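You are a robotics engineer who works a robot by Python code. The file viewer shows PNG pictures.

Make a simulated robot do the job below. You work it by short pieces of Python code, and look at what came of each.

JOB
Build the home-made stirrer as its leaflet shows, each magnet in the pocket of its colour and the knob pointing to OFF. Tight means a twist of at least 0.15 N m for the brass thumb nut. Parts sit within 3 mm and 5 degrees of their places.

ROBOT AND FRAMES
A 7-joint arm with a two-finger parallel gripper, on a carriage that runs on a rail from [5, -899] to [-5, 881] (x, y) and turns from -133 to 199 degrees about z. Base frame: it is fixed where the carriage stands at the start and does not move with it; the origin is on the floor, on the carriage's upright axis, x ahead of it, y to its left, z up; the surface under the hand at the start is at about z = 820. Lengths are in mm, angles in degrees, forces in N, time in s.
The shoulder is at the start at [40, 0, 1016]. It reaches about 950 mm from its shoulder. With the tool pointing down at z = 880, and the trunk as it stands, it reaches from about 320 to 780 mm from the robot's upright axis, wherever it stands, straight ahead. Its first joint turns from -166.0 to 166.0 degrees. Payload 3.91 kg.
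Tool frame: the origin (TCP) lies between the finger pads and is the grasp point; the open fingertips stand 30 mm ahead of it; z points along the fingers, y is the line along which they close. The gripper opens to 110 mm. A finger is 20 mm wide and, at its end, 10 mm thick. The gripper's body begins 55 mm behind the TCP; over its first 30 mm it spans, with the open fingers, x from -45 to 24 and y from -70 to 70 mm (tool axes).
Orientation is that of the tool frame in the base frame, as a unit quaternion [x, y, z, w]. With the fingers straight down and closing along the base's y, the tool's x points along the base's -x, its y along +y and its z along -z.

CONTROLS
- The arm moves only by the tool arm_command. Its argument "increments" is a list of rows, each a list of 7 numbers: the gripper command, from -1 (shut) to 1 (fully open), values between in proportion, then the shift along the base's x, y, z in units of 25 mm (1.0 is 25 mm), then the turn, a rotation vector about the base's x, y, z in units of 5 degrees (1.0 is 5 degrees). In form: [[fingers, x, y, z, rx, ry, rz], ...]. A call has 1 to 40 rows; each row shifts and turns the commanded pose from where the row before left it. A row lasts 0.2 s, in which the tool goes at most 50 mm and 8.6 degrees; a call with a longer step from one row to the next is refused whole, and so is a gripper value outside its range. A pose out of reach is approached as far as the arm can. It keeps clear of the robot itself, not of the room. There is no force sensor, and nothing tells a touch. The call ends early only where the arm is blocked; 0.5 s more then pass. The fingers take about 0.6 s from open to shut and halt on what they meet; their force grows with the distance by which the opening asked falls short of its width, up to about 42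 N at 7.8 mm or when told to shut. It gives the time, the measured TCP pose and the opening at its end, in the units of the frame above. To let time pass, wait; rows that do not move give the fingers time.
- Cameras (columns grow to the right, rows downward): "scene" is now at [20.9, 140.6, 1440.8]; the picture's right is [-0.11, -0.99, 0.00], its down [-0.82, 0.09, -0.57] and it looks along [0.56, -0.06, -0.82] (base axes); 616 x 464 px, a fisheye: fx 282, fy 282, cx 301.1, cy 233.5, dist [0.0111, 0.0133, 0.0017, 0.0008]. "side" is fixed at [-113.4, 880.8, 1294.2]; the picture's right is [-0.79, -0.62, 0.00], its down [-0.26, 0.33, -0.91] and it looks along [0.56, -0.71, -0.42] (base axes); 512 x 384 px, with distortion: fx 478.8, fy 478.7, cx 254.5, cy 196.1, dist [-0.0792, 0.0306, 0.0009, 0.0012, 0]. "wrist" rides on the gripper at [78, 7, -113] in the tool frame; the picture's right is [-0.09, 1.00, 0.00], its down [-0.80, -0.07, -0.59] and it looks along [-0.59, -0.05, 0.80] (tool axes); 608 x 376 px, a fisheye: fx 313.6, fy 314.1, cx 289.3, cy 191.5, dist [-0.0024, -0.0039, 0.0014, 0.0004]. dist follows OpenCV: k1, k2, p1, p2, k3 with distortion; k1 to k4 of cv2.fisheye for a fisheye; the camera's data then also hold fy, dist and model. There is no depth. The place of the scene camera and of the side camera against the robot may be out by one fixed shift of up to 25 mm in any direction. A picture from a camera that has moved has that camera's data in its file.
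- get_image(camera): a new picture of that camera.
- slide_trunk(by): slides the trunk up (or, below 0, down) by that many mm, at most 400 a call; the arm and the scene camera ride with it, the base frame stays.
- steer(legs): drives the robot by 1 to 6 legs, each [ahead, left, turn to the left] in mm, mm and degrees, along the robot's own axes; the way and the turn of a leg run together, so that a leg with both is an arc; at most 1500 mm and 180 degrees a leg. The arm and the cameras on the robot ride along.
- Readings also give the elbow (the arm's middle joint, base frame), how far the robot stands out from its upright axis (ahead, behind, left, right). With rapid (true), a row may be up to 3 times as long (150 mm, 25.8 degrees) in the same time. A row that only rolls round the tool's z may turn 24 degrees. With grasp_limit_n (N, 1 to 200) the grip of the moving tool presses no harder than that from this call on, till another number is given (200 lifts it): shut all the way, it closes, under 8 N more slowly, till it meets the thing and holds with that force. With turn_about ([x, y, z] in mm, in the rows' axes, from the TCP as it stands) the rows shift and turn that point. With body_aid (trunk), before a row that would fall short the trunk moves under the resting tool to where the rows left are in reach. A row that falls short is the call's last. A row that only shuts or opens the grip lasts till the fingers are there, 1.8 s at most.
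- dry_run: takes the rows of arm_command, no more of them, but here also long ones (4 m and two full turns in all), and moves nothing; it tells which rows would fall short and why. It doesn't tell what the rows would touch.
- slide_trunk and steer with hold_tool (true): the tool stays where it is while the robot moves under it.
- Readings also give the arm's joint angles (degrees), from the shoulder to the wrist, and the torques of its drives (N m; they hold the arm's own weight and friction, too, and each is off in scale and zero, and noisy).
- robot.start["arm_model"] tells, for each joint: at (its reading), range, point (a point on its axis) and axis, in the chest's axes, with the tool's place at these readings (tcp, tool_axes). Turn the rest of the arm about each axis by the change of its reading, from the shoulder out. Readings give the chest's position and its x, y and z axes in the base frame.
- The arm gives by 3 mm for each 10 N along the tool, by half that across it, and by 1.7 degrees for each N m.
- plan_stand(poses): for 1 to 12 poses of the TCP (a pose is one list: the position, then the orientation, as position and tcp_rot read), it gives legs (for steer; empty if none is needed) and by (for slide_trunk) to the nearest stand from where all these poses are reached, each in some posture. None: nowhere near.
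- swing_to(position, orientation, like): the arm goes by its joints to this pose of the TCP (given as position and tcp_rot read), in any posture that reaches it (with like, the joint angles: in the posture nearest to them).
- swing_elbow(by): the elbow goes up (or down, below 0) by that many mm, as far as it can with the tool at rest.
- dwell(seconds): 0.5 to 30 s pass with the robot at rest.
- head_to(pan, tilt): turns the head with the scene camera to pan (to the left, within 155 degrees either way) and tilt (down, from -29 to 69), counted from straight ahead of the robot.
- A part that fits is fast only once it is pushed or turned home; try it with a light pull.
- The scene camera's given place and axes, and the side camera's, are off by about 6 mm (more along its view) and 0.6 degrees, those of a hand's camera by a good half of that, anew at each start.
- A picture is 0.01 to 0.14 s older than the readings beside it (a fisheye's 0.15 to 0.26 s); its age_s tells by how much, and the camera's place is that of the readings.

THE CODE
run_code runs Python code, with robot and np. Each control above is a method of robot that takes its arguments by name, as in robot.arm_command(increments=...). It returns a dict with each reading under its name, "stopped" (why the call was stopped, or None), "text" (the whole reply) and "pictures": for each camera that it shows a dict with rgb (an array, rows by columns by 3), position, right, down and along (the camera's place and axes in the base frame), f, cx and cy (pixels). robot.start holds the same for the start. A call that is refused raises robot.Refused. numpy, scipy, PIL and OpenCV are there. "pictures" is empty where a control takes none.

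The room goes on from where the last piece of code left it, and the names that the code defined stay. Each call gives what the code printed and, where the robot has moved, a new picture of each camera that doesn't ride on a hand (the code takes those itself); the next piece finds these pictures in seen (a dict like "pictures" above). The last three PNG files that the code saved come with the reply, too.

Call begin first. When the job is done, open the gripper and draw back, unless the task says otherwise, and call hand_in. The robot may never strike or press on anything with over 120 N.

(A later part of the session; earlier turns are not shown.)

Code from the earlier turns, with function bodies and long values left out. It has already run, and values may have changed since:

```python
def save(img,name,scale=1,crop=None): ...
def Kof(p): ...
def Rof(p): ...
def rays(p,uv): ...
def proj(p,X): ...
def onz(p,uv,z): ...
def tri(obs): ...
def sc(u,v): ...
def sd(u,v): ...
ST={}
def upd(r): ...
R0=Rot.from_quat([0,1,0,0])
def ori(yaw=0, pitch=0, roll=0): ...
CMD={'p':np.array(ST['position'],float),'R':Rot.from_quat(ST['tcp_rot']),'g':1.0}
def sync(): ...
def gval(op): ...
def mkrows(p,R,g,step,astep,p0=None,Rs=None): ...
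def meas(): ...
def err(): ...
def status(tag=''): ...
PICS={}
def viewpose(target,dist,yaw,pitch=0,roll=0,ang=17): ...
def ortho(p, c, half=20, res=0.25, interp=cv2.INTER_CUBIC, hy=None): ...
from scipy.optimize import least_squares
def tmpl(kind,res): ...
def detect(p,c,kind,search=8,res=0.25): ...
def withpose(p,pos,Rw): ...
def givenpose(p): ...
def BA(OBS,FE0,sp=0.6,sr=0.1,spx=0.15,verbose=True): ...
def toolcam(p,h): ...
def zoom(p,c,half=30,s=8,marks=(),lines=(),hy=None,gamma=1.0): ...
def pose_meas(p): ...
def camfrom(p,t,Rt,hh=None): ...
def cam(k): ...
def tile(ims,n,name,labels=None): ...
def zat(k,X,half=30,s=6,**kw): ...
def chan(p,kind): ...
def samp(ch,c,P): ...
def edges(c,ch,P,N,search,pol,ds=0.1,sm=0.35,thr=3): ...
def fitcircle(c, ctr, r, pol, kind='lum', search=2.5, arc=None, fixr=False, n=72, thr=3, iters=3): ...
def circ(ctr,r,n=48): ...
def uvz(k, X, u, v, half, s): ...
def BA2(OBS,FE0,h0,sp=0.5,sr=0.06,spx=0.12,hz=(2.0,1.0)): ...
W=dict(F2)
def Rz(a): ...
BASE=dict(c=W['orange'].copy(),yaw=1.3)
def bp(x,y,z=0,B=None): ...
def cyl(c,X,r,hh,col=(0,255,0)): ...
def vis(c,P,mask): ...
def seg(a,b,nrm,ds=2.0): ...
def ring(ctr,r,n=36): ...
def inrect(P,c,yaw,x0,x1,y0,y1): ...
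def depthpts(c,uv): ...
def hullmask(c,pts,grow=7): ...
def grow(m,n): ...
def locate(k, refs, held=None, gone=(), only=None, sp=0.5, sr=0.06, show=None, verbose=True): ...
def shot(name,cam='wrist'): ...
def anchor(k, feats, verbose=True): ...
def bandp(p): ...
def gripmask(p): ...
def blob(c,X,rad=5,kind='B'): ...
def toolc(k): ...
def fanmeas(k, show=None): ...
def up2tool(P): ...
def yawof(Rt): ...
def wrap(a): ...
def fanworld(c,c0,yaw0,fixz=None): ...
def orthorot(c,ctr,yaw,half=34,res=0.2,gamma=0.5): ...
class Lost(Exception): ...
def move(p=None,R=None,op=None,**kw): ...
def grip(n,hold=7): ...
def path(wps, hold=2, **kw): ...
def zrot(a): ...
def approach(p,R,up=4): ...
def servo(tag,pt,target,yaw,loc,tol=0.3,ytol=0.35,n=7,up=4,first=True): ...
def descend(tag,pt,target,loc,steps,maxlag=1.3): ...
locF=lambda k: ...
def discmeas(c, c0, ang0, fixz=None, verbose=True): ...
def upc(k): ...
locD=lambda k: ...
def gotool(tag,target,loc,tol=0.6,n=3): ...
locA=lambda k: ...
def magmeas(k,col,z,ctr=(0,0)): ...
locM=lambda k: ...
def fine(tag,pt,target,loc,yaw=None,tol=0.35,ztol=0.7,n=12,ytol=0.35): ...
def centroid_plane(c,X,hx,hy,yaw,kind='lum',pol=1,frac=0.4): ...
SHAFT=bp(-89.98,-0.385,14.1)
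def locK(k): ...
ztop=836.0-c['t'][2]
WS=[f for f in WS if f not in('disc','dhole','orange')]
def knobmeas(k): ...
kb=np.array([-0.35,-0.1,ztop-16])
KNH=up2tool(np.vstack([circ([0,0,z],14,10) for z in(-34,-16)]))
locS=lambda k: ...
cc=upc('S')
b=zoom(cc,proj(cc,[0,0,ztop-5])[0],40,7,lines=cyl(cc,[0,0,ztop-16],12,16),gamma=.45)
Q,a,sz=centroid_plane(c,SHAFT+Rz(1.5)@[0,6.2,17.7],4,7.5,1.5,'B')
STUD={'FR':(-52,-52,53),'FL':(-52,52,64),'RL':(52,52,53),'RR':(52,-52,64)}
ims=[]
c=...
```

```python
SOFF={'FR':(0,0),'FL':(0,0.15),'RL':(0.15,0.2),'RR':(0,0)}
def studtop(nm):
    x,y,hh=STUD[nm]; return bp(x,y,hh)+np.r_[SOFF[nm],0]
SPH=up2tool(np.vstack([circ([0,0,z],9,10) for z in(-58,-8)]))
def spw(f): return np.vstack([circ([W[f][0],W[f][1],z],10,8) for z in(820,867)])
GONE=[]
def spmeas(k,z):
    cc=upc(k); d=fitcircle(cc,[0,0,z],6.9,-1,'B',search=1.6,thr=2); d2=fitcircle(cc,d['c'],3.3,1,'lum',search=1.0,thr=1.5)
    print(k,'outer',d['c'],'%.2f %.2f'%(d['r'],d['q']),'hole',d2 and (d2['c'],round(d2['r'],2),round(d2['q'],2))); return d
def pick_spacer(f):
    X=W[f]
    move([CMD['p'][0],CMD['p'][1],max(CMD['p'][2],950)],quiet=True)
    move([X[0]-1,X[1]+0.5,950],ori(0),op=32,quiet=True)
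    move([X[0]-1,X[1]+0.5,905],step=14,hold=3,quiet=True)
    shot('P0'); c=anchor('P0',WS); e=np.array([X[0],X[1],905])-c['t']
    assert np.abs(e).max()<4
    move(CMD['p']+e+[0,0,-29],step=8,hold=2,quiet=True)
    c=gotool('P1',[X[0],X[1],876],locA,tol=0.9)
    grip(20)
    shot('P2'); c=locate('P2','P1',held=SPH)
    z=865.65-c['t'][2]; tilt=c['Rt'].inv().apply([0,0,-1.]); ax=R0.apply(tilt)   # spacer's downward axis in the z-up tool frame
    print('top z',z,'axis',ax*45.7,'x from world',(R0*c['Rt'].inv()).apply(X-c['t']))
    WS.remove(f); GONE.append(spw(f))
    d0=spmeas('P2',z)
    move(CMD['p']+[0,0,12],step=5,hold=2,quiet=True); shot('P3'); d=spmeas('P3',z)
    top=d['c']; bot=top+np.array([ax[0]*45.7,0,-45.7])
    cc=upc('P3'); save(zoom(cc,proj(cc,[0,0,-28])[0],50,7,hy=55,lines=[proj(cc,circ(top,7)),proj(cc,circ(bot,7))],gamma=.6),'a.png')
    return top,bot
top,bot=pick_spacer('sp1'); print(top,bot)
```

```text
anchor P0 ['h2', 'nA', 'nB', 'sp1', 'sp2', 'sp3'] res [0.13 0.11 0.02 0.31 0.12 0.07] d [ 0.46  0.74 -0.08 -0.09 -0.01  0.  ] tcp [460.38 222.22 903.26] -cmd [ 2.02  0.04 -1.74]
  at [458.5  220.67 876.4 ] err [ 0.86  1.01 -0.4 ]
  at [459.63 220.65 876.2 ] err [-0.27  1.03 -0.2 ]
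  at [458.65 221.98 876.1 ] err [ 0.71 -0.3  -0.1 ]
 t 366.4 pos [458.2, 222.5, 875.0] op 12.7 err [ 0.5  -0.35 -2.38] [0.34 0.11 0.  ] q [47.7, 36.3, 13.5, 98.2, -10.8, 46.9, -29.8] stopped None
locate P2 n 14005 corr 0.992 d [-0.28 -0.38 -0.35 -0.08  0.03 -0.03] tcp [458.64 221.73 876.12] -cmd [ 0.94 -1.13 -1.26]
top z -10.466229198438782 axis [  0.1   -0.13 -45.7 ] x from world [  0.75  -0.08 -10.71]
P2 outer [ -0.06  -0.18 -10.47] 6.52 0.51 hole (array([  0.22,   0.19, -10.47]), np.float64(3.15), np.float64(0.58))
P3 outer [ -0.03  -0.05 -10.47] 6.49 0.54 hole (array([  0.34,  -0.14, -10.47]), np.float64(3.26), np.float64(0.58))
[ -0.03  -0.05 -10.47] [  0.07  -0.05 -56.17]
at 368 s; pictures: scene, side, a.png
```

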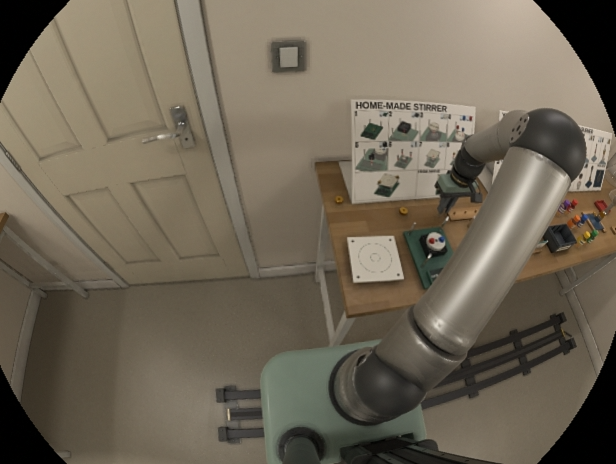

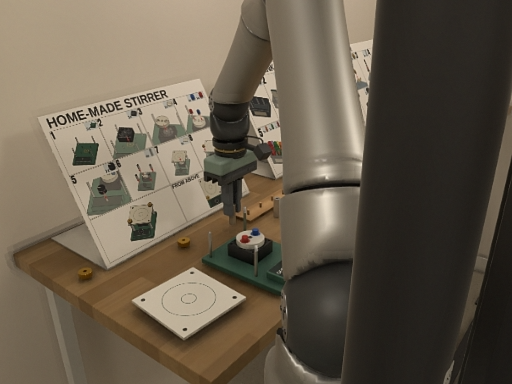

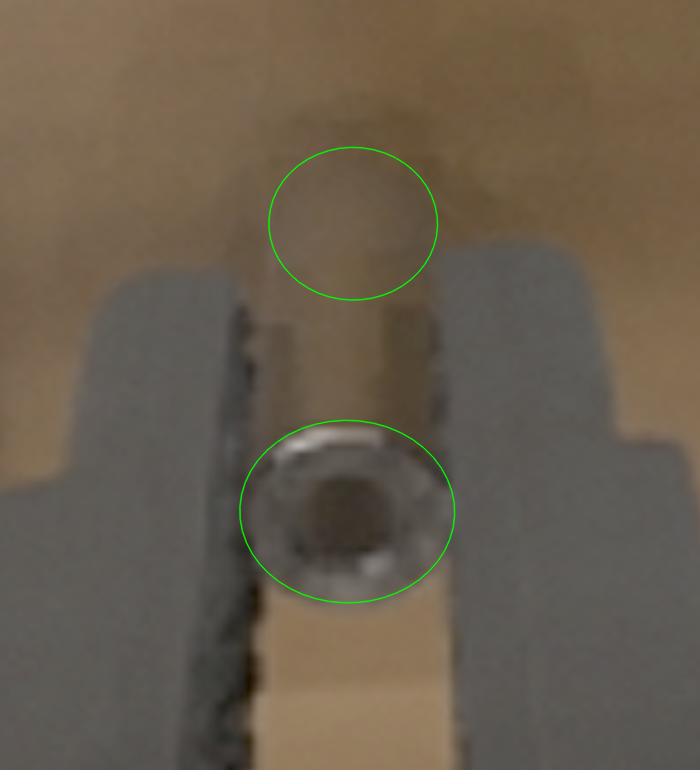

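```python
def tq2(): return ST['joint torques'][1]
def place_spacer(nm,bot):
    T=studtop(nm); zh=T[2]-bot[2]
    move([CMD['p'][0],CMD['p'][1],968],step=12,quiet=True)
    move([T[0]-1.3-bot[0],T[1]+0.5,968],ori(1.5),step=14,quiet=True)
    move([T[0]-1.3-bot[0],T[1]+0.5,zh+5],step=5,hold=2,quiet=True)
    loc=lambda k:locate(k,['R'+nm],held=SPH,gone=GONE,verbose=False)
    c,e,ok=fine('S',bot,T+[0,0,1.5],loc,tol=0.35)
    cc=upc('S'); save(zoom(c,proj(c,T)[0]+[0,10],60,6,lines=cyl(c,T,2.6,-40),gamma=.6),'a.png')
    if not ok: print('not aligned'); return False
    c=descend('S',bot,T,loc,[2.5,2,2,2],maxlag=1.8)
    P=c['t']+c['Rt'].apply(up2tool(bot))
    return P[2]-T[2]<-5
bot=np.array([0.62,-0.08,-56.2])
ok=place_spacer('RR',bot); print(ok)
```

```text
fine 0 [-0.44 -1.18 -1.81] 0.00
  fine 1 [-0.38 -0.08 -0.4 ] 0.00
  fine 2 [-0.4  -0.12 -0.57] 0.00
  fine 3 [-0.4  -0.11  0.59] 0.00
  fine 4 [ 0.57 -0.26  0.51] 0.00
  fine 5 [-0.41 -0.1   0.64] 0.00
  fine 6 [-0.33 -0.11 -0.44] 0.00
  down: part - seat [-0.49  0.08 -0.06] lag 0.49 yaw 1.34 tq [-16.59, -7.15]
  down: part - seat [-0.64 -0.85 -2.24] lag 0.31 yaw 1.33 tq [-16.84, -7.57]
  down: part - seat [-0.51 -0.45 -4.94] lag -0.38 yaw 1.34 tq [-17.11, -7.02]
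  down: part - seat [-0.48 -0.5  -6.49] lag 0.06 yaw 1.34 tq [-16.95, -6.85]
True
at 379 s; pictures: scene, side, a.png
```

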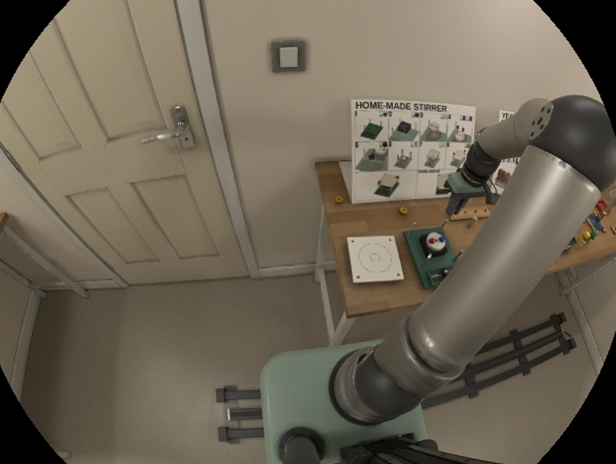

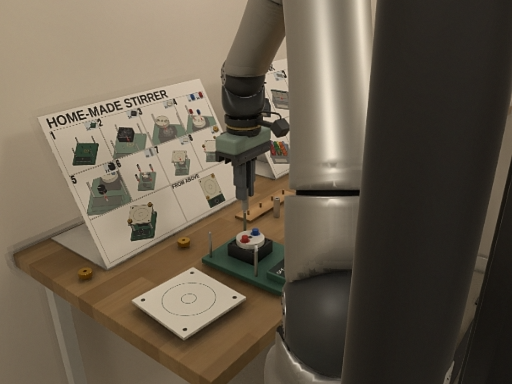

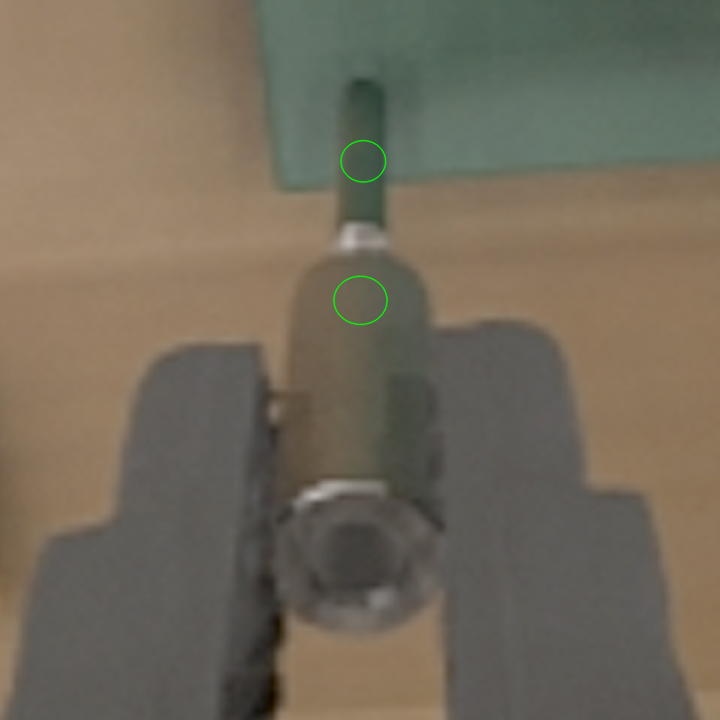

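```python
def slide_home(nm,bot):
    T=studtop(nm); seat=np.r_[T[:2],BASE['c'][2]]
    loc=lambda k:anchor(k,WS,verbose=False)
    shot('S'); c=loc('S'); rem=(c['t']+c['Rt'].apply(up2tool(bot)))[2]-seat[2]
    off=c['t'][2]-CMD['p'][2]
    n=int(np.ceil((rem-3)/9))
    for d in [(rem-3)/n]*n+[1.5]*6:
        move(CMD['p']+[0,0,-d],step=3,hold=2,quiet=True)
        shot('S'); c=loc('S'); P=c['t']+c['Rt'].apply(up2tool(bot)); lag=c['t'][2]-CMD['p'][2]-off
        print('  slide',P-seat,'lag %.2f'%lag,'tq',ST['joint torques'][1:4:2])
        if lag>2.0: break
    if abs(P[2]-seat[2])<1.0 and lag>1.2:
        move(CMD['p']+[0,0,lag-0.5],step=2,hold=1,quiet=True)
        move(op=28,hold=4,quiet=True)
        move(CMD['p']+[0,0,45],step=8,hold=2,quiet=True)
        shot('S'); c=loc('S'); save(zoom(c,proj(c,seat+[0,0,30])[0],60,6,lines=cyl(c,seat,7,45.7),gamma=.6),'b.png'); return True
    print('NOT SEATED'); return False
print(slide_home('RR',bot))
```

```text
slide [-0.39  0.38 49.62] lag -0.25 tq [-16.84, -7.09]
  slide [-0.35 -0.18 41.97] lag -0.09 tq [-17.09, -6.82]
  slide [-0.32 -0.31 34.2 ] lag -0.05 tq [-17.46, -6.59]
  slide [-0.16 -0.57 26.43] lag -0.01 tq [-16.87, -6.6]
  slide [-0.37 -0.4  18.44] lag -0.18 tq [-17.59, -6.4]
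  slide [-0.12 -0.59 11.47] lag 0.66 tq [-17.32, -6.84]
  slide [-0.34 -0.55  3.52] lag 0.52 tq [-17.85, -6.35]
  slide [-0.36 -0.45  2.13] lag 0.63 tq [-17.86, -6.4]
  slide [-0.24 -0.57  0.74] lag 0.74 tq [-17.71, -6.34]
  slide [-0.21 -0.51 -0.12] lag 1.38 tq [-16.31, -5.47]
  slide [-0.24 -0.54 -0.12] lag 2.88 tq [-15.54, -5.17]
True
at 393 s; pictures: scene, side, b.png
```

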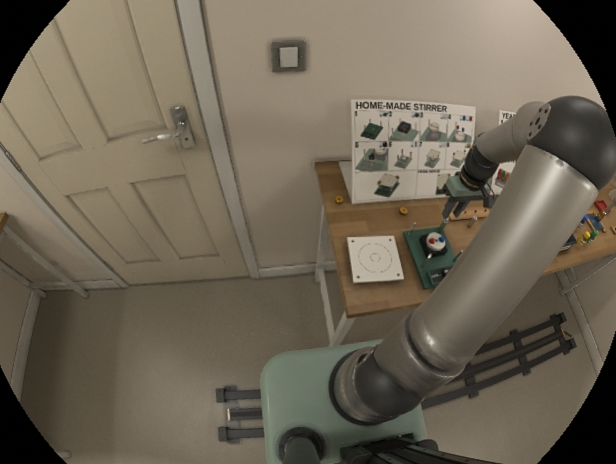

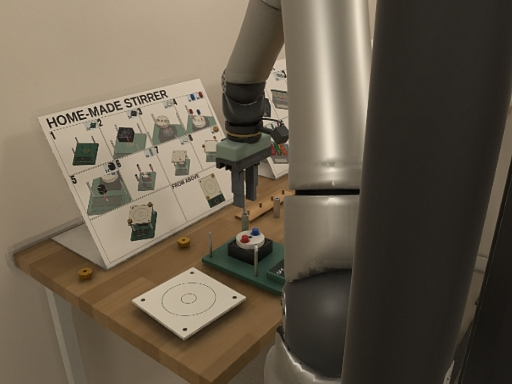

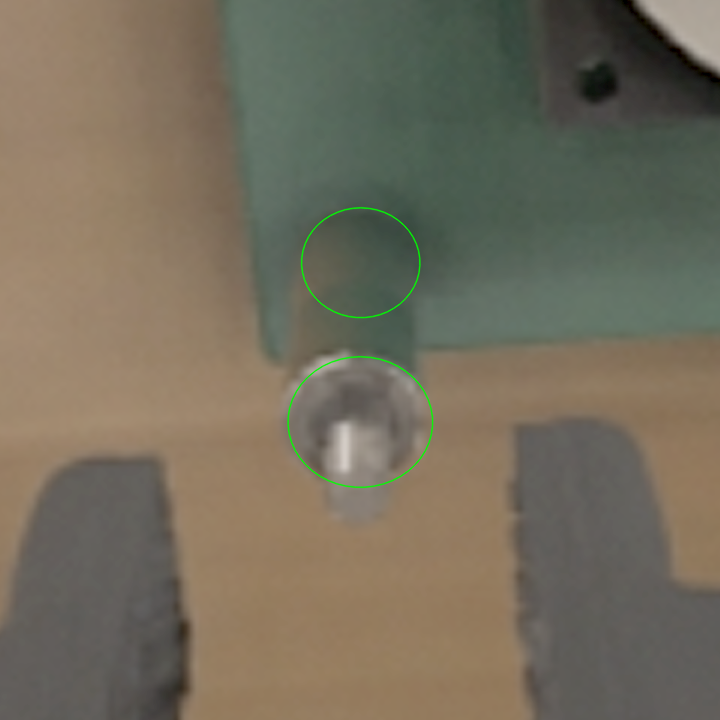

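```python
def onstud(nm): T=studtop(nm); return np.vstack([circ([T[0],T[1],z],10,8) for z in(833,884)])
GONE.append(onstud('RR'))
top,bot=pick_spacer('sp2'); print(top,bot)
```

```text
anchor P0 ['nB', 'sp2', 'sp3', 'sp4'] res [0.12 0.48 0.16 0.1 ] d [ 0.29  0.67 -0.09 -0.01  0.01 -0.04] tcp [419.51 121.02 903.13] -cmd [ 1.98 -0.02 -1.87]
  at [417.53 121.06 875.56] err [ 1.   -0.52  0.44]
  at [418.68 120.   875.66] err [-0.15  0.54  0.34]
 t 401.8 pos [418.4, 119.6, 875.3] op 12.7 err [ 1.25 -0.65 -2.84] [0.   0.23 0.  ] q [55.6, 41.2, 11.0, 88.7, -9.5, 51.2, -41.6] stopped None
locate P2 n 14895 corr 0.994 d [ 0.08 -0.    0.14 -0.03  0.03 -0.16] tcp [418.66 120.03 875.53] -cmd [ 1.51 -0.22 -2.61]
top z -9.883841910618798 axis [  0.22   0.02 -45.7 ] x from world [-0.08  0.51 -9.69]
P2 outer [-0.74  0.1  -9.88] 6.38 0.68 hole (array([-0.08, -0.04, -9.88]), np.float64(3.02), np.float64(0.94))
P3 outer [-0.69  0.2  -9.88] 6.48 0.62 hole (array([-0.07,  0.07, -9.88]), np.float64(2.94), np.float64(0.79))
[-0.69  0.2  -9.88] [ -0.47   0.2  -55.58]
at 403 s; pictures: scene, side, a.png
```

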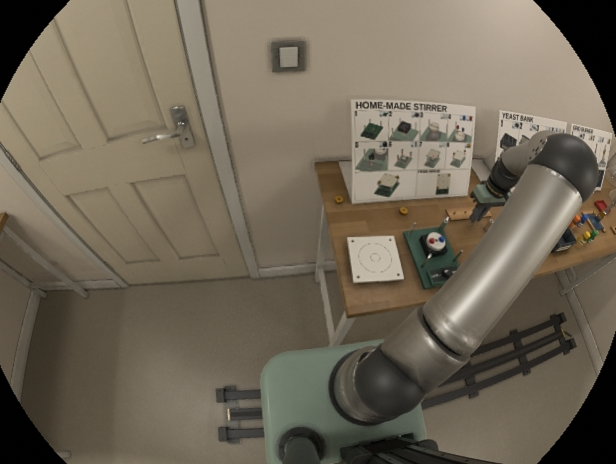

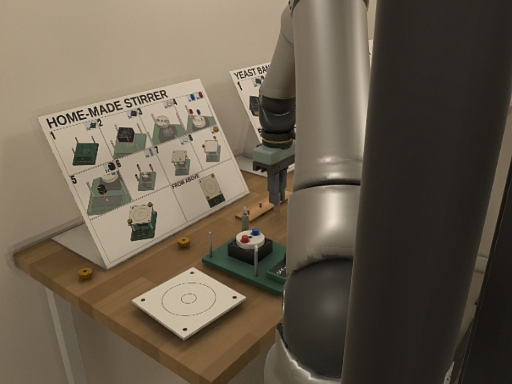

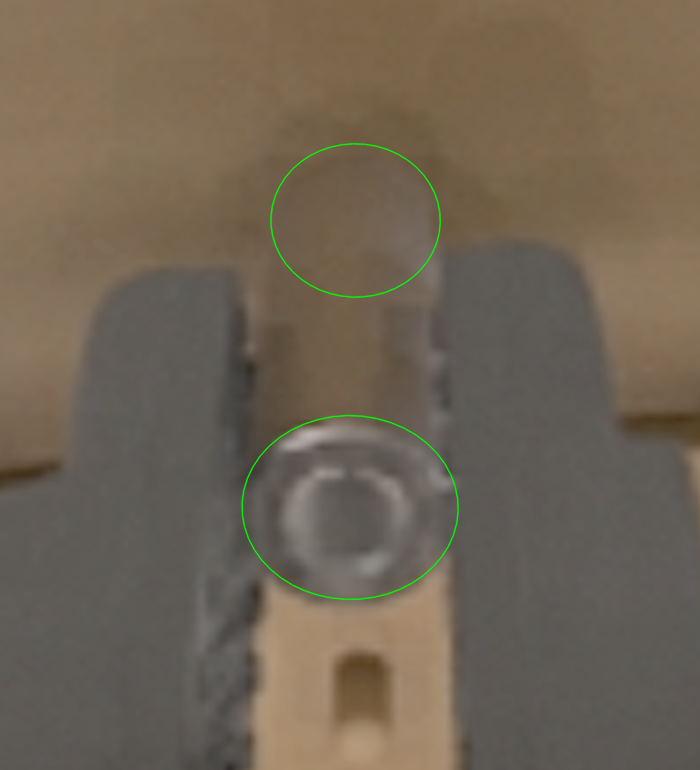

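```python
bot=np.array([0.1,-0.08,-55.55])
ok=place_spacer('RL',bot); print(ok)
if ok: print(slide_home('RL',bot))
```

```text
fine 0 [ 0.47 -0.02 -1.24] 0.00
  fine 1 [ 0.59 -0.01 -0.53] 0.00
  fine 2 [-0.39  0.07 -0.45] 0.00
  fine 3 [-0.37  0.08 -0.49] 0.00
  fine 4 [ 0.56 -0.09 -0.47] 0.00
  fine 5 [ 0.57 -0.06 -0.42] 0.00
  fine 6 [-0.44  0.05 -0.35] 0.00
  fine 7 [-0.43  0.04 -0.37] 0.00
  fine 8 [-0.42  0.04 -0.37] 0.00
  fine 9 [-0.42  0.04 -0.37] 0.00
  fine 10 [ 0.6  -0.04  0.67] 0.00
  fine 11 [ 0.55 -0.08  0.69] 0.00
not aligned
False
at 418 s; pictures: scene, side, a.png
```

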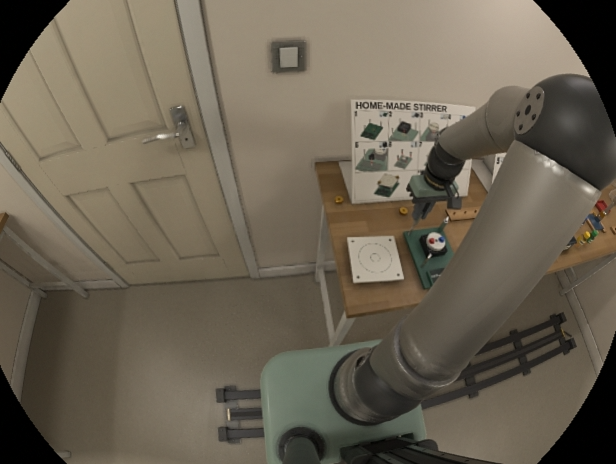

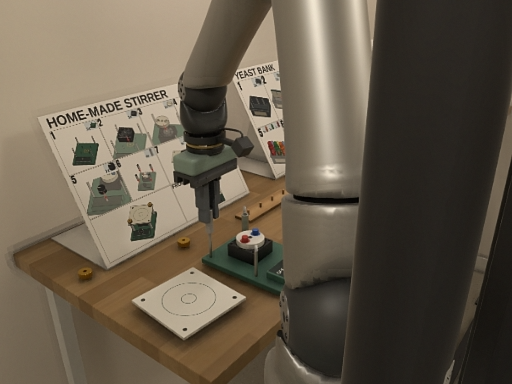

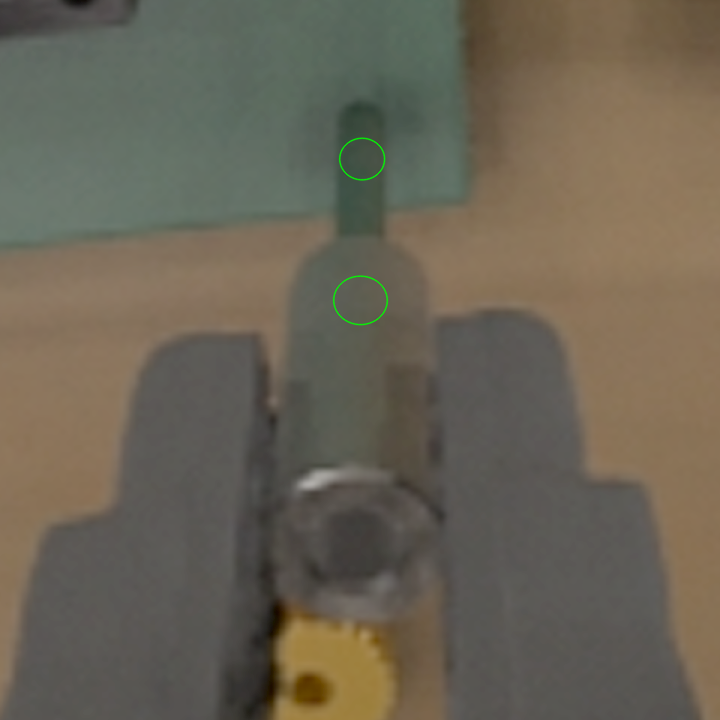

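```python
def place_spacer(nm,bot,go=True):
    T=studtop(nm); zh=T[2]-bot[2]
    if go:
        move([CMD['p'][0],CMD['p'][1],968],step=12,quiet=True)
        move([T[0]-1.3-bot[0],T[1]+0.5,968],ori(1.5),step=14,quiet=True)
        move([T[0]-1.3-bot[0],T[1]+0.5,zh+5],step=5,hold=2,quiet=True)
    loc=lambda k:locate(k,['R'+nm],held=SPH,gone=GONE,verbose=False)
    c,e,ok=fine('S',bot,T+[0,0,1.5],loc,tol=0.62,ztol=0.9)
    save(zoom(c,proj(c,T)[0]+[0,10],60,6,lines=cyl(c,T,2.6,-40),gamma=.6),'a.png')
    if not ok: print('not aligned'); return False
    c=descend('S',bot,T,loc,[2.5,2,2,2,2],maxlag=1.8)
    P=c['t']+c['Rt'].apply(up2tool(bot))
    return P[2]-T[2]<-6.5
ok=place_spacer('RL',bot,go=False); print(ok)
if ok: print(slide_home('RL',bot))
```

```text
fine 0 [ 0.55 -0.08  0.69] 0.00
  down: part - seat [-0.44  1.05 -0.75] lag 0.93 yaw 1.30 tq [-13.53, -6.28]
  down: part - seat [-0.65 -0.37 -3.14] lag 0.55 yaw 1.30 tq [-13.77, -6.58]
  down: part - seat [-0.39 -0.5  -4.87] lag 0.81 yaw 1.30 tq [-13.86, -6.35]
  down: part - seat [-0.35 -0.5  -6.72] lag 0.97 yaw 1.29 tq [-13.92, -6.16]
  down: part - seat [-0.28 -0.5  -8.94] lag 0.74 yaw 1.29 tq [-14.21, -6.48]
True
  slide [-0.12 -0.52 35.67] lag -0.00 tq [-14.29, -6.5]
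  slide [ 0.15 -0.2  27.11] lag -0.39 tq [-14.42, -6.02]
  slide [ 0.38  0.36 18.49] lag -0.84 tq [-14.95, -5.96]
  slide [ 0.26  0.23 10.97] lag -0.19 tq [-14.66, -5.83]
  slide [-0.47 -0.29  2.69] lag -0.31 tq [-15.82, -6.05]
  slide [-0.38 -0.35  1.67] lag 0.17 tq [-14.95, -5.68]
  slide [-0.08  0.46  0.18] lag 0.18 tq [-15.02, -5.45]
  slide [-0.34 -0.02  0.08] lag 1.58 tq [-13.92, -5.49]
  slide [-0.36 -0.05  0.01] lag 3.01 tq [-12.11, -4.47]
True
at 434 s; pictures: scene, side, a.png, b.png
```

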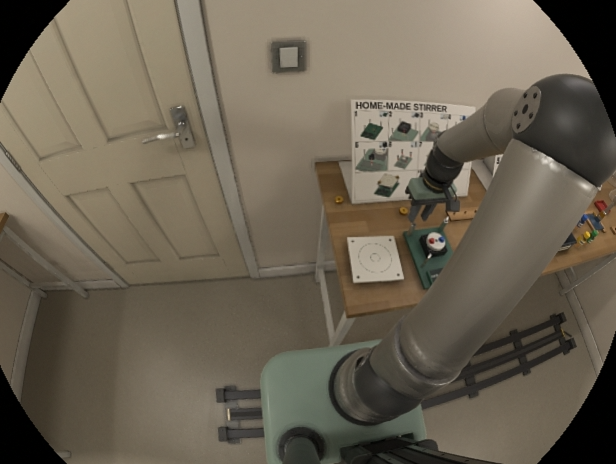

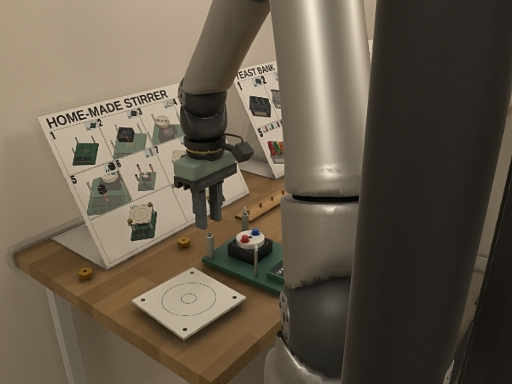

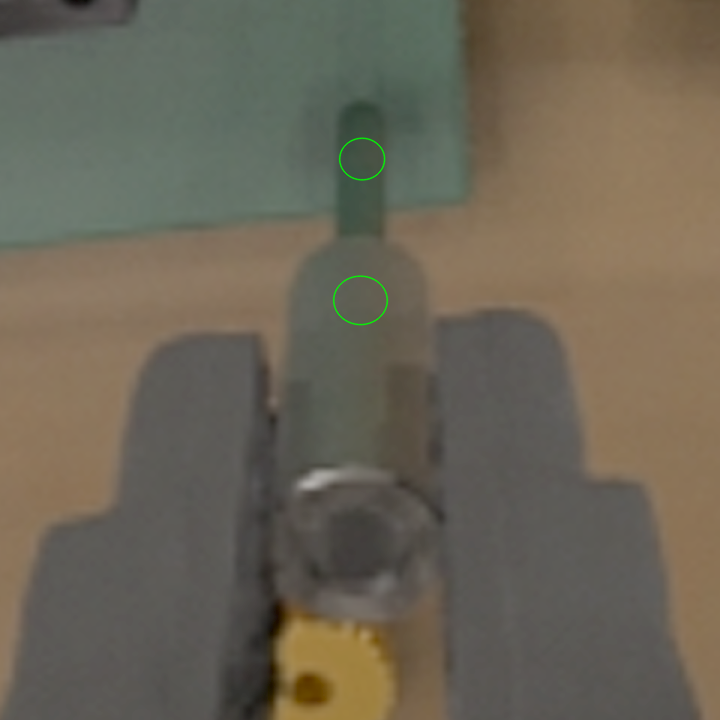

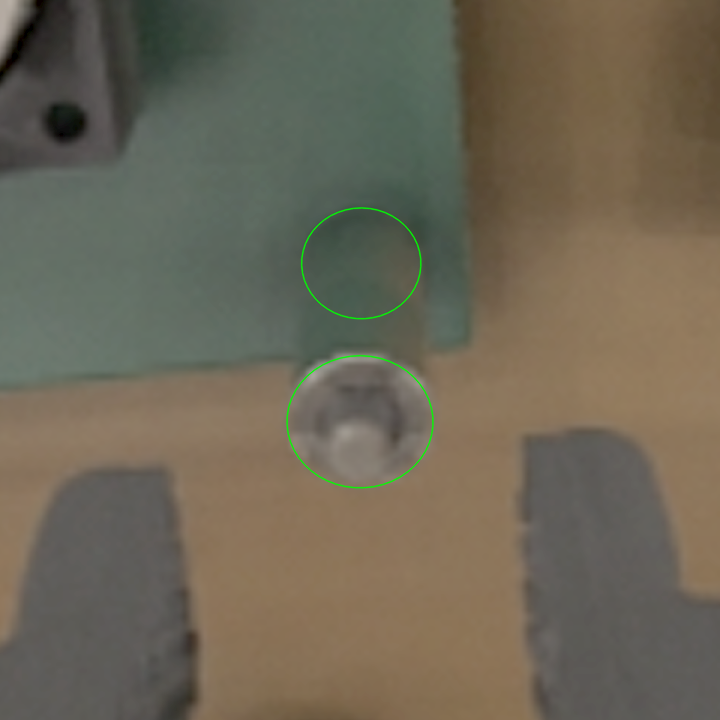

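```python
GONE.append(onstud('RL'))
top,bot=pick_spacer('sp4'); print(top,bot)
save(PICS['P0']['rgb'][:240],'b.png',2)
```

```text
anchor P0 ['sp3', 'sp4'] res [0.2  0.17] d [-0.34  0.49  0.52 -0.    0.    0.05] tcp [428.69 -31.98 904.84] -cmd [ 2.52  0.89 -0.16]
  at [426.14 -33.8  875.13] err [1.03 0.44 0.87]
  at [426.9  -34.07 875.58] err [0.26 0.71 0.42]
 t 444.8 pos [426.7, -33.3, 874.7] op 12.9 err [ 1.44  0.68 -1.98] [-0.11  0.23  0.34] q [59.6, 62.3, 9.6, 46.8, -9.1, 71.5, -53.0] stopped None
locate P2 n 17934 corr 0.997 d [ 0.57 -0.06 -0.64 -0.    0.   -0.01] tcp [426.92 -34.11 875.48] -cmd [ 1.66 -0.12 -1.2 ]
top z -9.826992244140342 axis [  0.16   0.04 -45.7 ] x from world [ 0.29  0.75 -9.85]
P2 outer [-0.39 -0.16 -9.83] 6.41 0.61 hole (array([ 0.31, -0.15, -9.83]), np.float64(3.18), np.float64(0.79))
P3 outer [-0.34 -0.2  -9.83] 6.45 0.62 hole (array([ 0.38, -0.25, -9.83]), np.float64(3.13), np.float64(0.61))
[-0.34 -0.2  -9.83] [ -0.18  -0.2  -55.53]
at 446 s; pictures: scene, side, a.png, b.png
```

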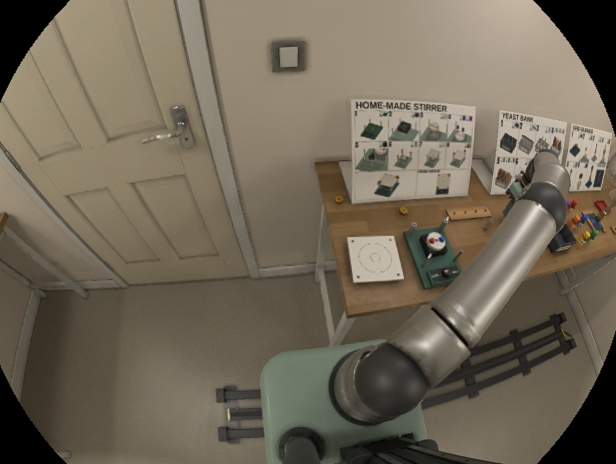

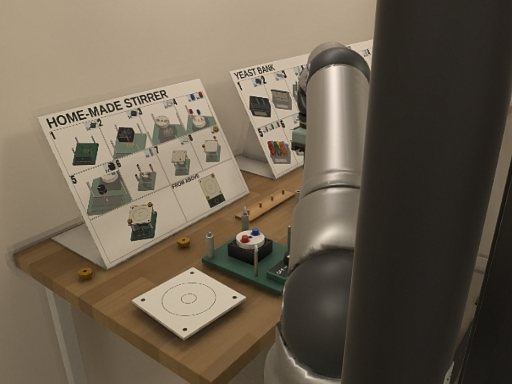

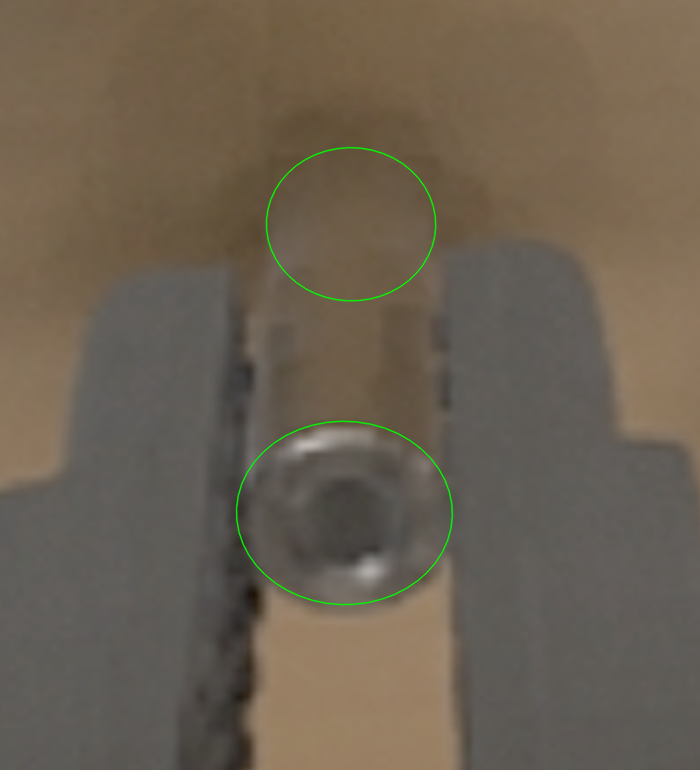

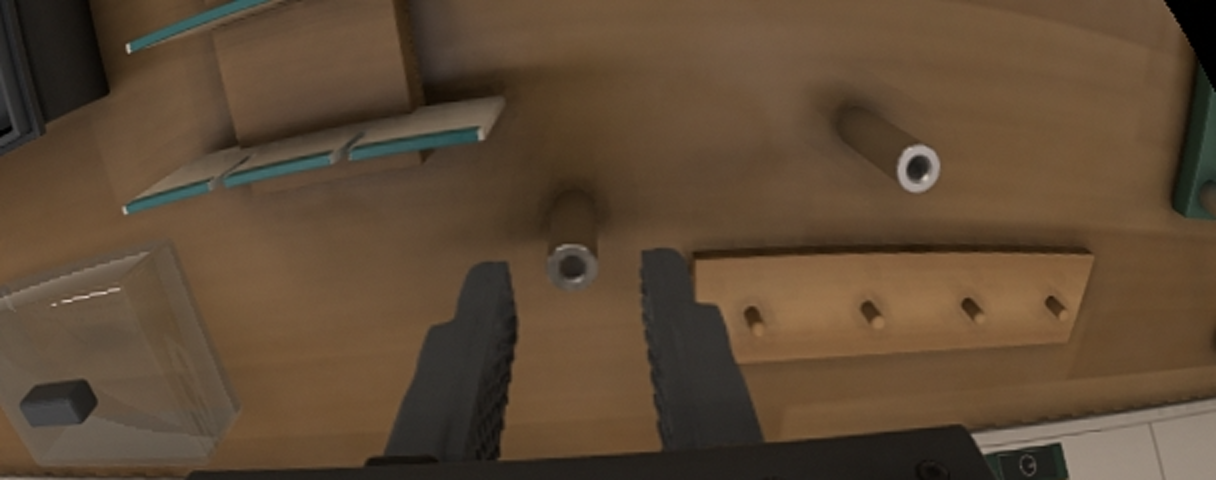

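```python
bot=np.array([0.45,-0.08,-55.5])
move([420,-25,935],step=10,quiet=True)
move([370,60,960],step=14,quiet=True)
ok=place_spacer('FL',bot); print(ok)
if ok: print(slide_home('FL',bot))
```

```text
fine 0 [ 0.38 -1.18 -1.45] 0.00
  fine 1 [ 0.41 -0.25 -0.59] 0.00
  down: part - seat [-0.32  0.08 -0.45] lag -0.05 yaw 1.65 tq [-9.81, -6.39]
  down: part - seat [-0.21  0.77 -2.11] lag 0.30 yaw 1.66 tq [-9.06, -6.19]
  down: part - seat [ 0.26  0.67 -3.76] lag 0.65 yaw 1.67 tq [-9.08, -6.43]
  down: part - seat [ 0.25  0.53 -5.99] lag 0.42 yaw 1.64 tq [-9.93, -6.18]
  down: part - seat [ 0.25  0.73 -7.43] lag 0.98 yaw 1.58 tq [-9.27, -5.56]
True
  slide [ 0.08  0.59 46.94] lag -0.76 tq [-9.4, -6.38]
  slide [ 0.05  0.65 38.19] lag -0.57 tq [-10.26, -5.88]
  slide [ 0.49  0.36 30.23] lag 0.41 tq [-10.24, -5.63]
  slide [ 0.33  0.33 20.98] lag 0.10 tq [-10.94, -5.62]
  slide [ 0.12  0.41 11.28] lag -0.66 tq [-11.4, -5.75]
  slide [0.25 0.44 1.92] lag -1.08 tq [-11.58, -4.96]
  slide [0.19 0.52 0.77] lag -0.73 tq [-11.25, -4.9]
  slide [ 0.08  0.36 -0.39] lag -0.39 tq [-11.05, -4.63]
  slide [ 0.25  0.45 -0.48] lag 1.02 tq [-9.47, -3.9]
  slide [ 0.21  0.37 -0.43] lag 2.57 tq [-8.68, -3.7]
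True
at 474 s; pictures: scene, side, a.png, b.png
```

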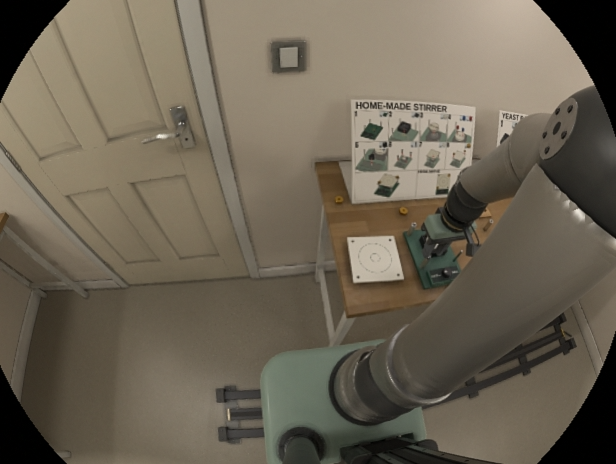

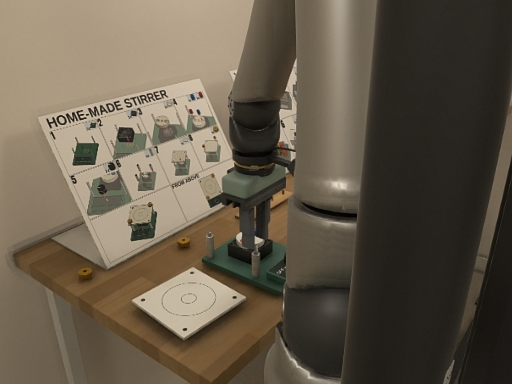

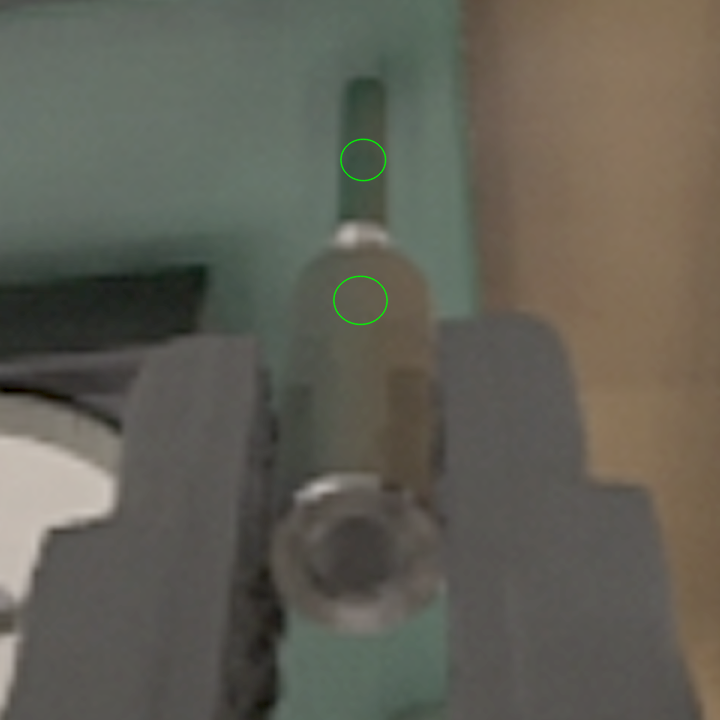

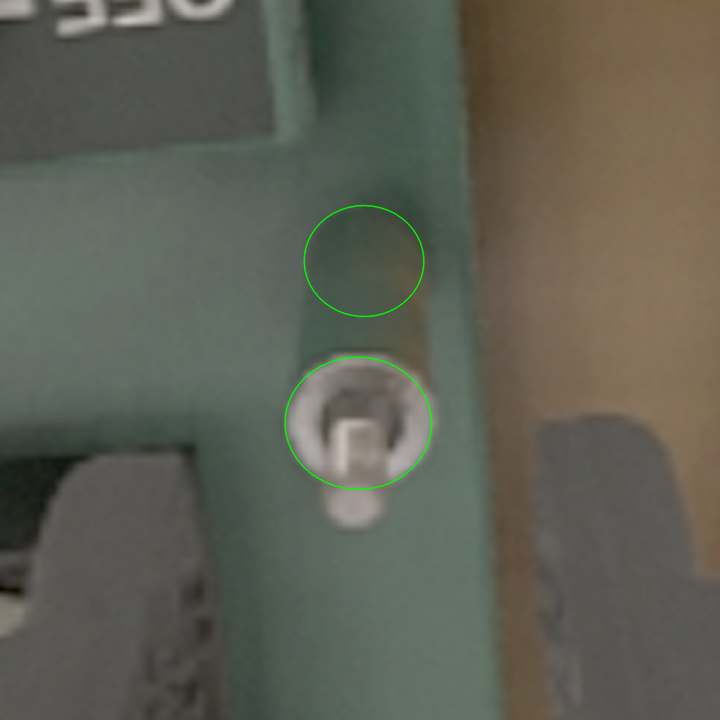

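```python
GONE.append(onstud('FL'))
top,bot=pick_spacer('sp3'); print(top,bot); print(ST['joint angles'],ST['elbow'])
```

```text
anchor P0 ['nB', 'sp3'] res [0.04 0.03] d [ 0.08  0.35  0.02 -0.    0.    0.02] tcp [402.58  61.79 903.3 ] -cmd [ 2.32 -0.62 -1.7 ]
  at [401.48  61.66 876.69] err [-0.22  0.25 -0.69]
 t 483.4 pos [402.0, 61.2, 877.3] op 13.2 err [ 3.06 -1.33 -0.4 ] [-0.23  0.23  0.11] q [60.2, 45.7, 11.7, 79.7, -10.5, 55.6, -46.7] stopped None
locate P2 n 14169 corr 0.986 d [-0.46  0.29 -0.09 -0.04 -0.03 -0.01] tcp [401.55  61.7  877.15] -cmd [ 2.62 -0.83 -0.55]
top z -11.501365244335375 axis [  0.12   0.16 -45.7 ] x from world [ -0.26   0.25 -11.47]
P2 outer [ -0.95  -0.06 -11.5 ] 6.55 0.51 hole (array([ -0.7 ,   0.57, -11.5 ]), np.float64(2.87), np.float64(0.54))
P3 outer [ -0.43  -0.   -11.5 ] 7.00 0.61 hole (array([ -0.49,  -0.28, -11.5 ]), np.float64(3.19), np.float64(0.49))
[ -0.43  -0.   -11.5 ] [ -0.31  -0.   -57.2 ]
[60.3, 44.9, 11.8, 79.5, -10.3, 56.7, -46.8] [187.2, 300.7, 1258.8]
at 485 s; pictures: scene, side, a.png
```

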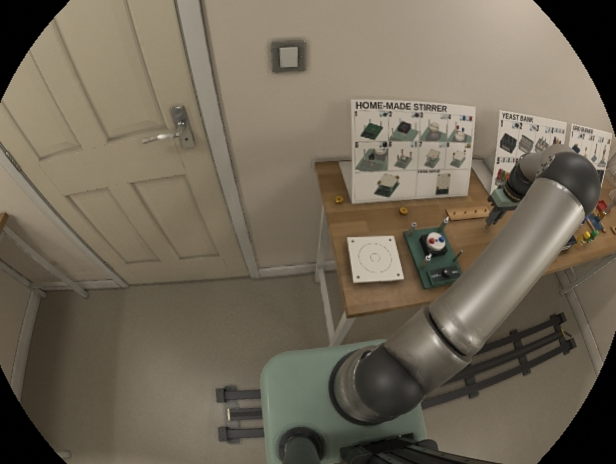

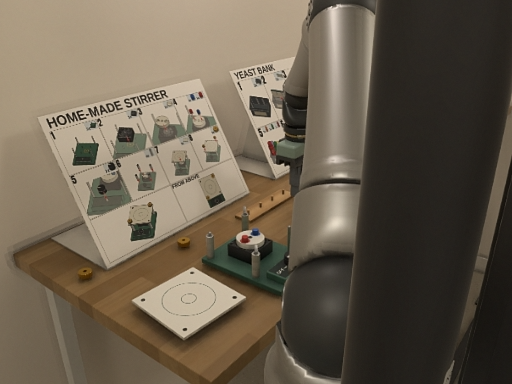

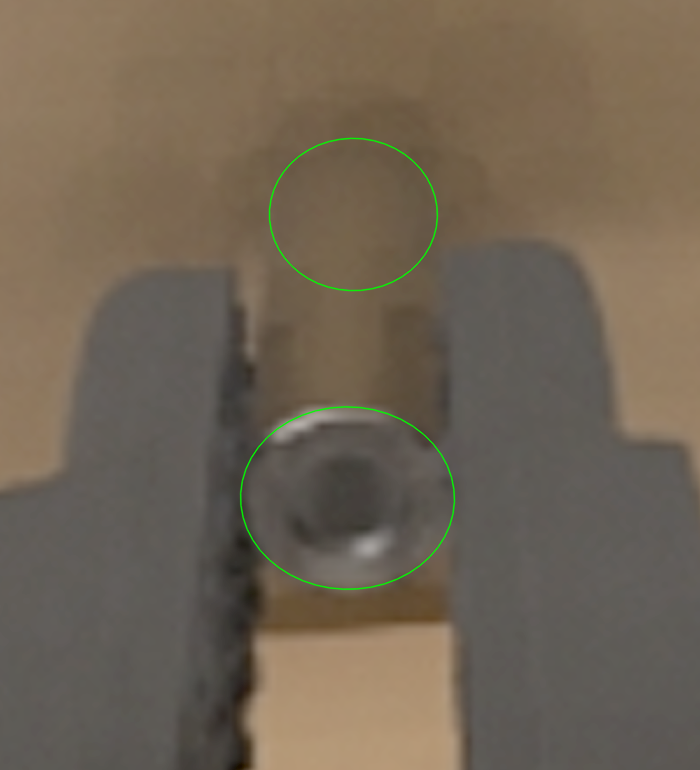

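```python
bot=np.array([-0.27,-0.08,-57.15])
ok=place_spacer('FR',bot); print(ok)
if ok: print(slide_home('FR',bot))
```

```text
fine 0 [ 0.31  1.57 -3.41] 0.00
  fine 1 [-0.86  0.57 -0.51] 0.00
  fine 2 [ 0.06 -0.07  0.22] 0.00
  down: part - seat [ 0.21  0.65 -0.87] lag 0.34 yaw 1.73 tq [-13.1, -6.36]
  down: part - seat [ 0.06  0.41 -2.51] lag 0.70 yaw 1.73 tq [-13.17, -6.57]
  down: part - seat [ 0.08  0.39 -4.69] lag 0.52 yaw 1.74 tq [-13.32, -6.33]
  down: part - seat [ 0.02  0.45 -6.79] lag 0.43 yaw 1.73 tq [-13.74, -6.68]
  down: part - seat [-0.    0.45 -8.99] lag 0.22 yaw 1.73 tq [-14.08, -6.4]
True
  slide [ 0.05  0.55 35.77] lag -0.48 tq [-13.14, -5.79]
  slide [-0.01  0.26 27.93] lag -0.02 tq [-13.55, -5.85]
  slide [ 0.02  0.6  18.61] lag -1.01 tq [-13.8, -4.95]
  slide [0.12 0.45 9.94] lag -1.37 tq [-14.1, -5.92]
  slide [-0.41  0.34  1.56] lag -1.44 tq [-13.5, -5.2]
  slide [-0.22  0.12  1.06] lag -0.44 tq [-13.9, -4.42]
  slide [-0.25  0.31 -0.12] lag -0.12 tq [-13.19, -3.78]
  slide [-0.29  0.26  0.  ] lag 1.50 tq [-11.32, -2.72]
  slide [-0.24  0.26 -0.39] lag 2.60 tq [-10.45, -2.26]
True
at 509 s; pictures: scene, side, a.png, b.png
```

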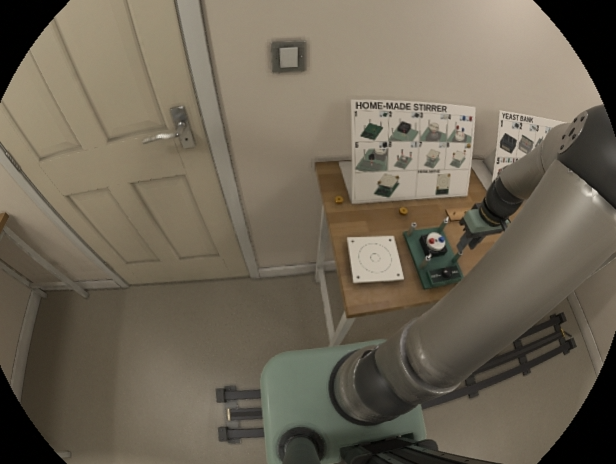

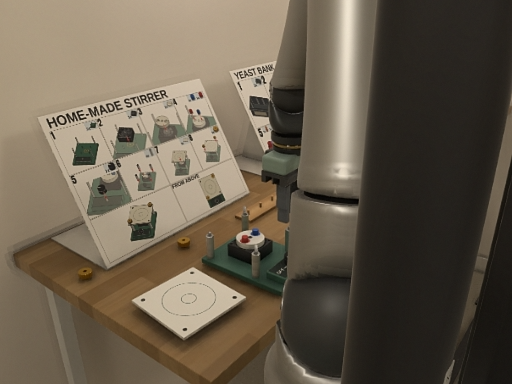

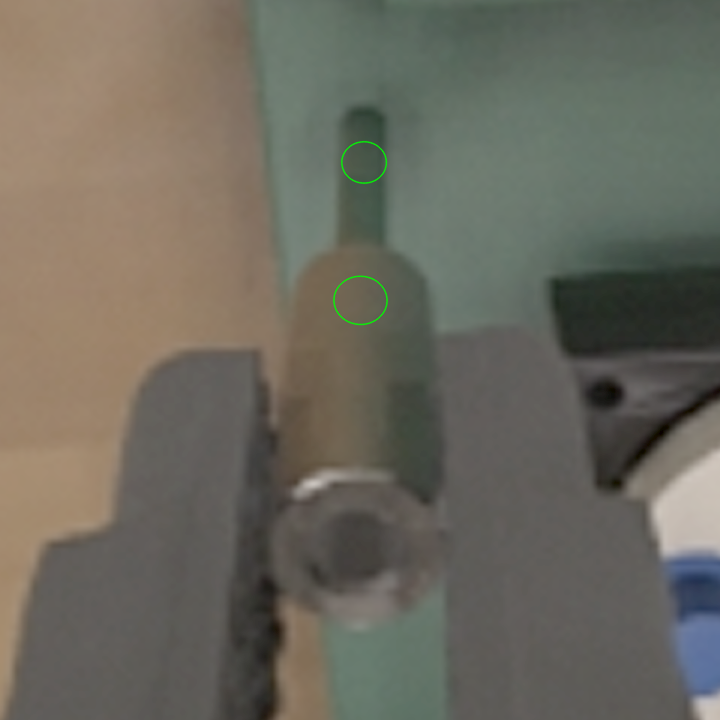

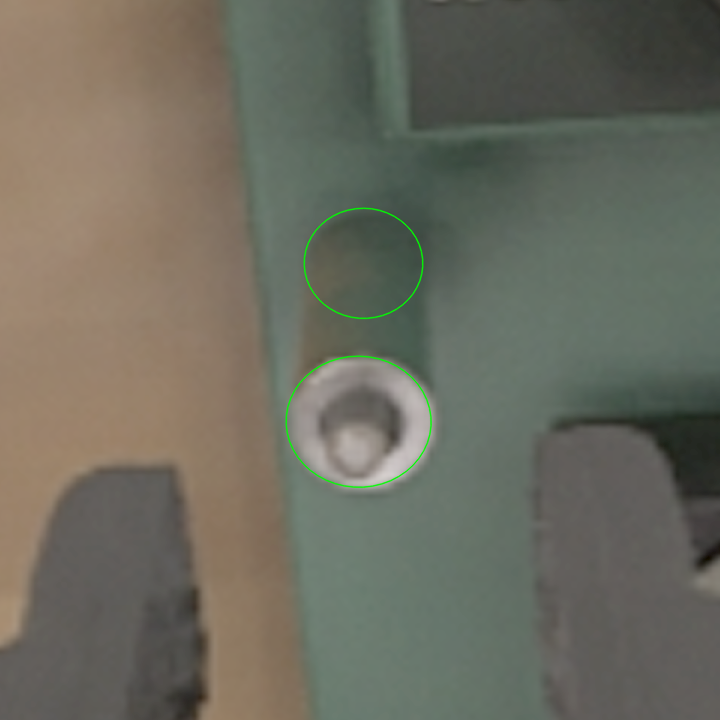

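```python
GONE.append(onstud('FR'))
move([CMD['p'][0],CMD['p'][1],975],op=110,quiet=True)
move([345,300,990],ori(1.5),hold=3,quiet=True)
shot('V6'); c=anchor('V6',WS)
move([345,470,990],ori(-4.5),hold=3,quiet=True)
shot('V7'); c=anchor('V7',WS)
PL=dict(c=np.mean([W['h%d'%i] for i in(1,2,3,4)],0))
v=(W['h1']+W['h2']-W['h3']-W['h4']); u=(W['h1']+W['h3']-W['h2']-W['h4'])
PL['yaw']=0.5*(np.degrees(np.arctan2(v[1],v[0]))+np.degrees(np.arctan2(u[1],u[0]))-90); print(PL)
Rp=Rz(PL['yaw'])
for k in['V7','F110','C0','C2','C3']:
    c=cam(k); m=gripmask(PICS[k]); ch=chan(c,'B'); s=k+' '
    for nm,(P,N) in {'rear':seg([62,-55,0],[62,55,0],[1,0,0]),'left':seg([-55,62,0],[55,62,0],[0,1,0]),'right':seg([-55,-62,0],[55,-62,0],[0,-1,0]),'front':seg([-62,-55,0],[-62,55,0],[-1,0,0])}.items():
        Pw=PL['c']+P@Rp.T; Nw=N@Rp.T; ok=vis(c,Pw,m)
        if ok.sum()<15: continue
        E,o2,gm=edges(c,ch,Pw[ok],Nw[ok],5,-1); L=(E[o2]-PL['c'])@Rp; d=L@N[0]; t=L@np.cross([0,0,1],N[0])
        f=least_squares(lambda x:d-x[0]-x[1]*t,[np.median(d),0],loss='cauchy',f_scale=0.15)
        s+='%s %.2f %.2fdeg| '%(nm,f.x[0],-np.degrees(f.x[1]))
    s+=str([round(d['r'],2) for d in [fitcircle(c,W['h%d'%i],3.5,1,'lum',search=1) for i in(1,2,3,4)] if d])
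    print(s)
im,_,_=ortho(cam('V7'),(400,470,820),200,0.5,hy=130); im2,_,_=ortho(cam('C3'),(400,470,820),200,0.5,hy=130)
save(np.hstack([im,im2]),'a.png'); save(np.vstack([PICS['V6']['rgb'][:240],PICS['V7']['rgb'][:240]]),'b.png',2)
```

```text
anchor V6 ['h1', 'h3', 'h4', 'nB', 'pc'] res [0.06 0.01 0.09 0.04 0.03] d [-0.54 -0.15  0.12  0.    0.02  0.  ] tcp [348.33 299.78 989.05] -cmd [ 3.33 -0.22 -0.95]
anchor V7 ['h1', 'h2', 'h3', 'h4', 'nB'] res [0.1  0.04 0.17 0.14 0.06] d [-0.63  0.56  0.29  0.03  0.03 -0.01] tcp [345.79 468.48 989.85] -cmd [ 0.79 -1.52 -0.15]
{'c': array([343.28, 467.49, 838.25]), 'yaw': np.float64(-4.493079176487754)}
V7 rear 65.14 -0.02deg| left 65.06 -0.03deg| right 65.15 -0.10deg| front 65.39 0.40deg| [np.float64(3.33), np.float64(3.49), np.float64(3.4), np.float64(3.45)]
F110 rear 64.96 -0.39deg| left 65.19 0.06deg| right 65.23 -0.10deg| [np.float64(3.49), np.float64(3.43), np.float64(3.53), np.float64(3.53)]
C0 rear 65.09 -0.22deg| left 65.12 0.02deg| right 65.52 0.07deg| front 64.99 0.17deg| [np.float64(3.42), np.float64(3.29), np.float64(3.5), np.float64(3.44)]
C2 rear 65.31 -0.20deg| right 64.95 -0.11deg| front 64.96 -0.12deg| [np.float64(3.11), np.float64(3.38), np.float64(3.13), np.float64(3.64)]
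C3 rear 65.25 -0.03deg| left 65.30 0.03deg| right 65.41 -0.04deg| front 65.10 -0.03deg| [np.float64(3.4), np.float64(3.18), np.float64(3.15)]
at 513 s; pictures: scene, side, a.png, b.png
```

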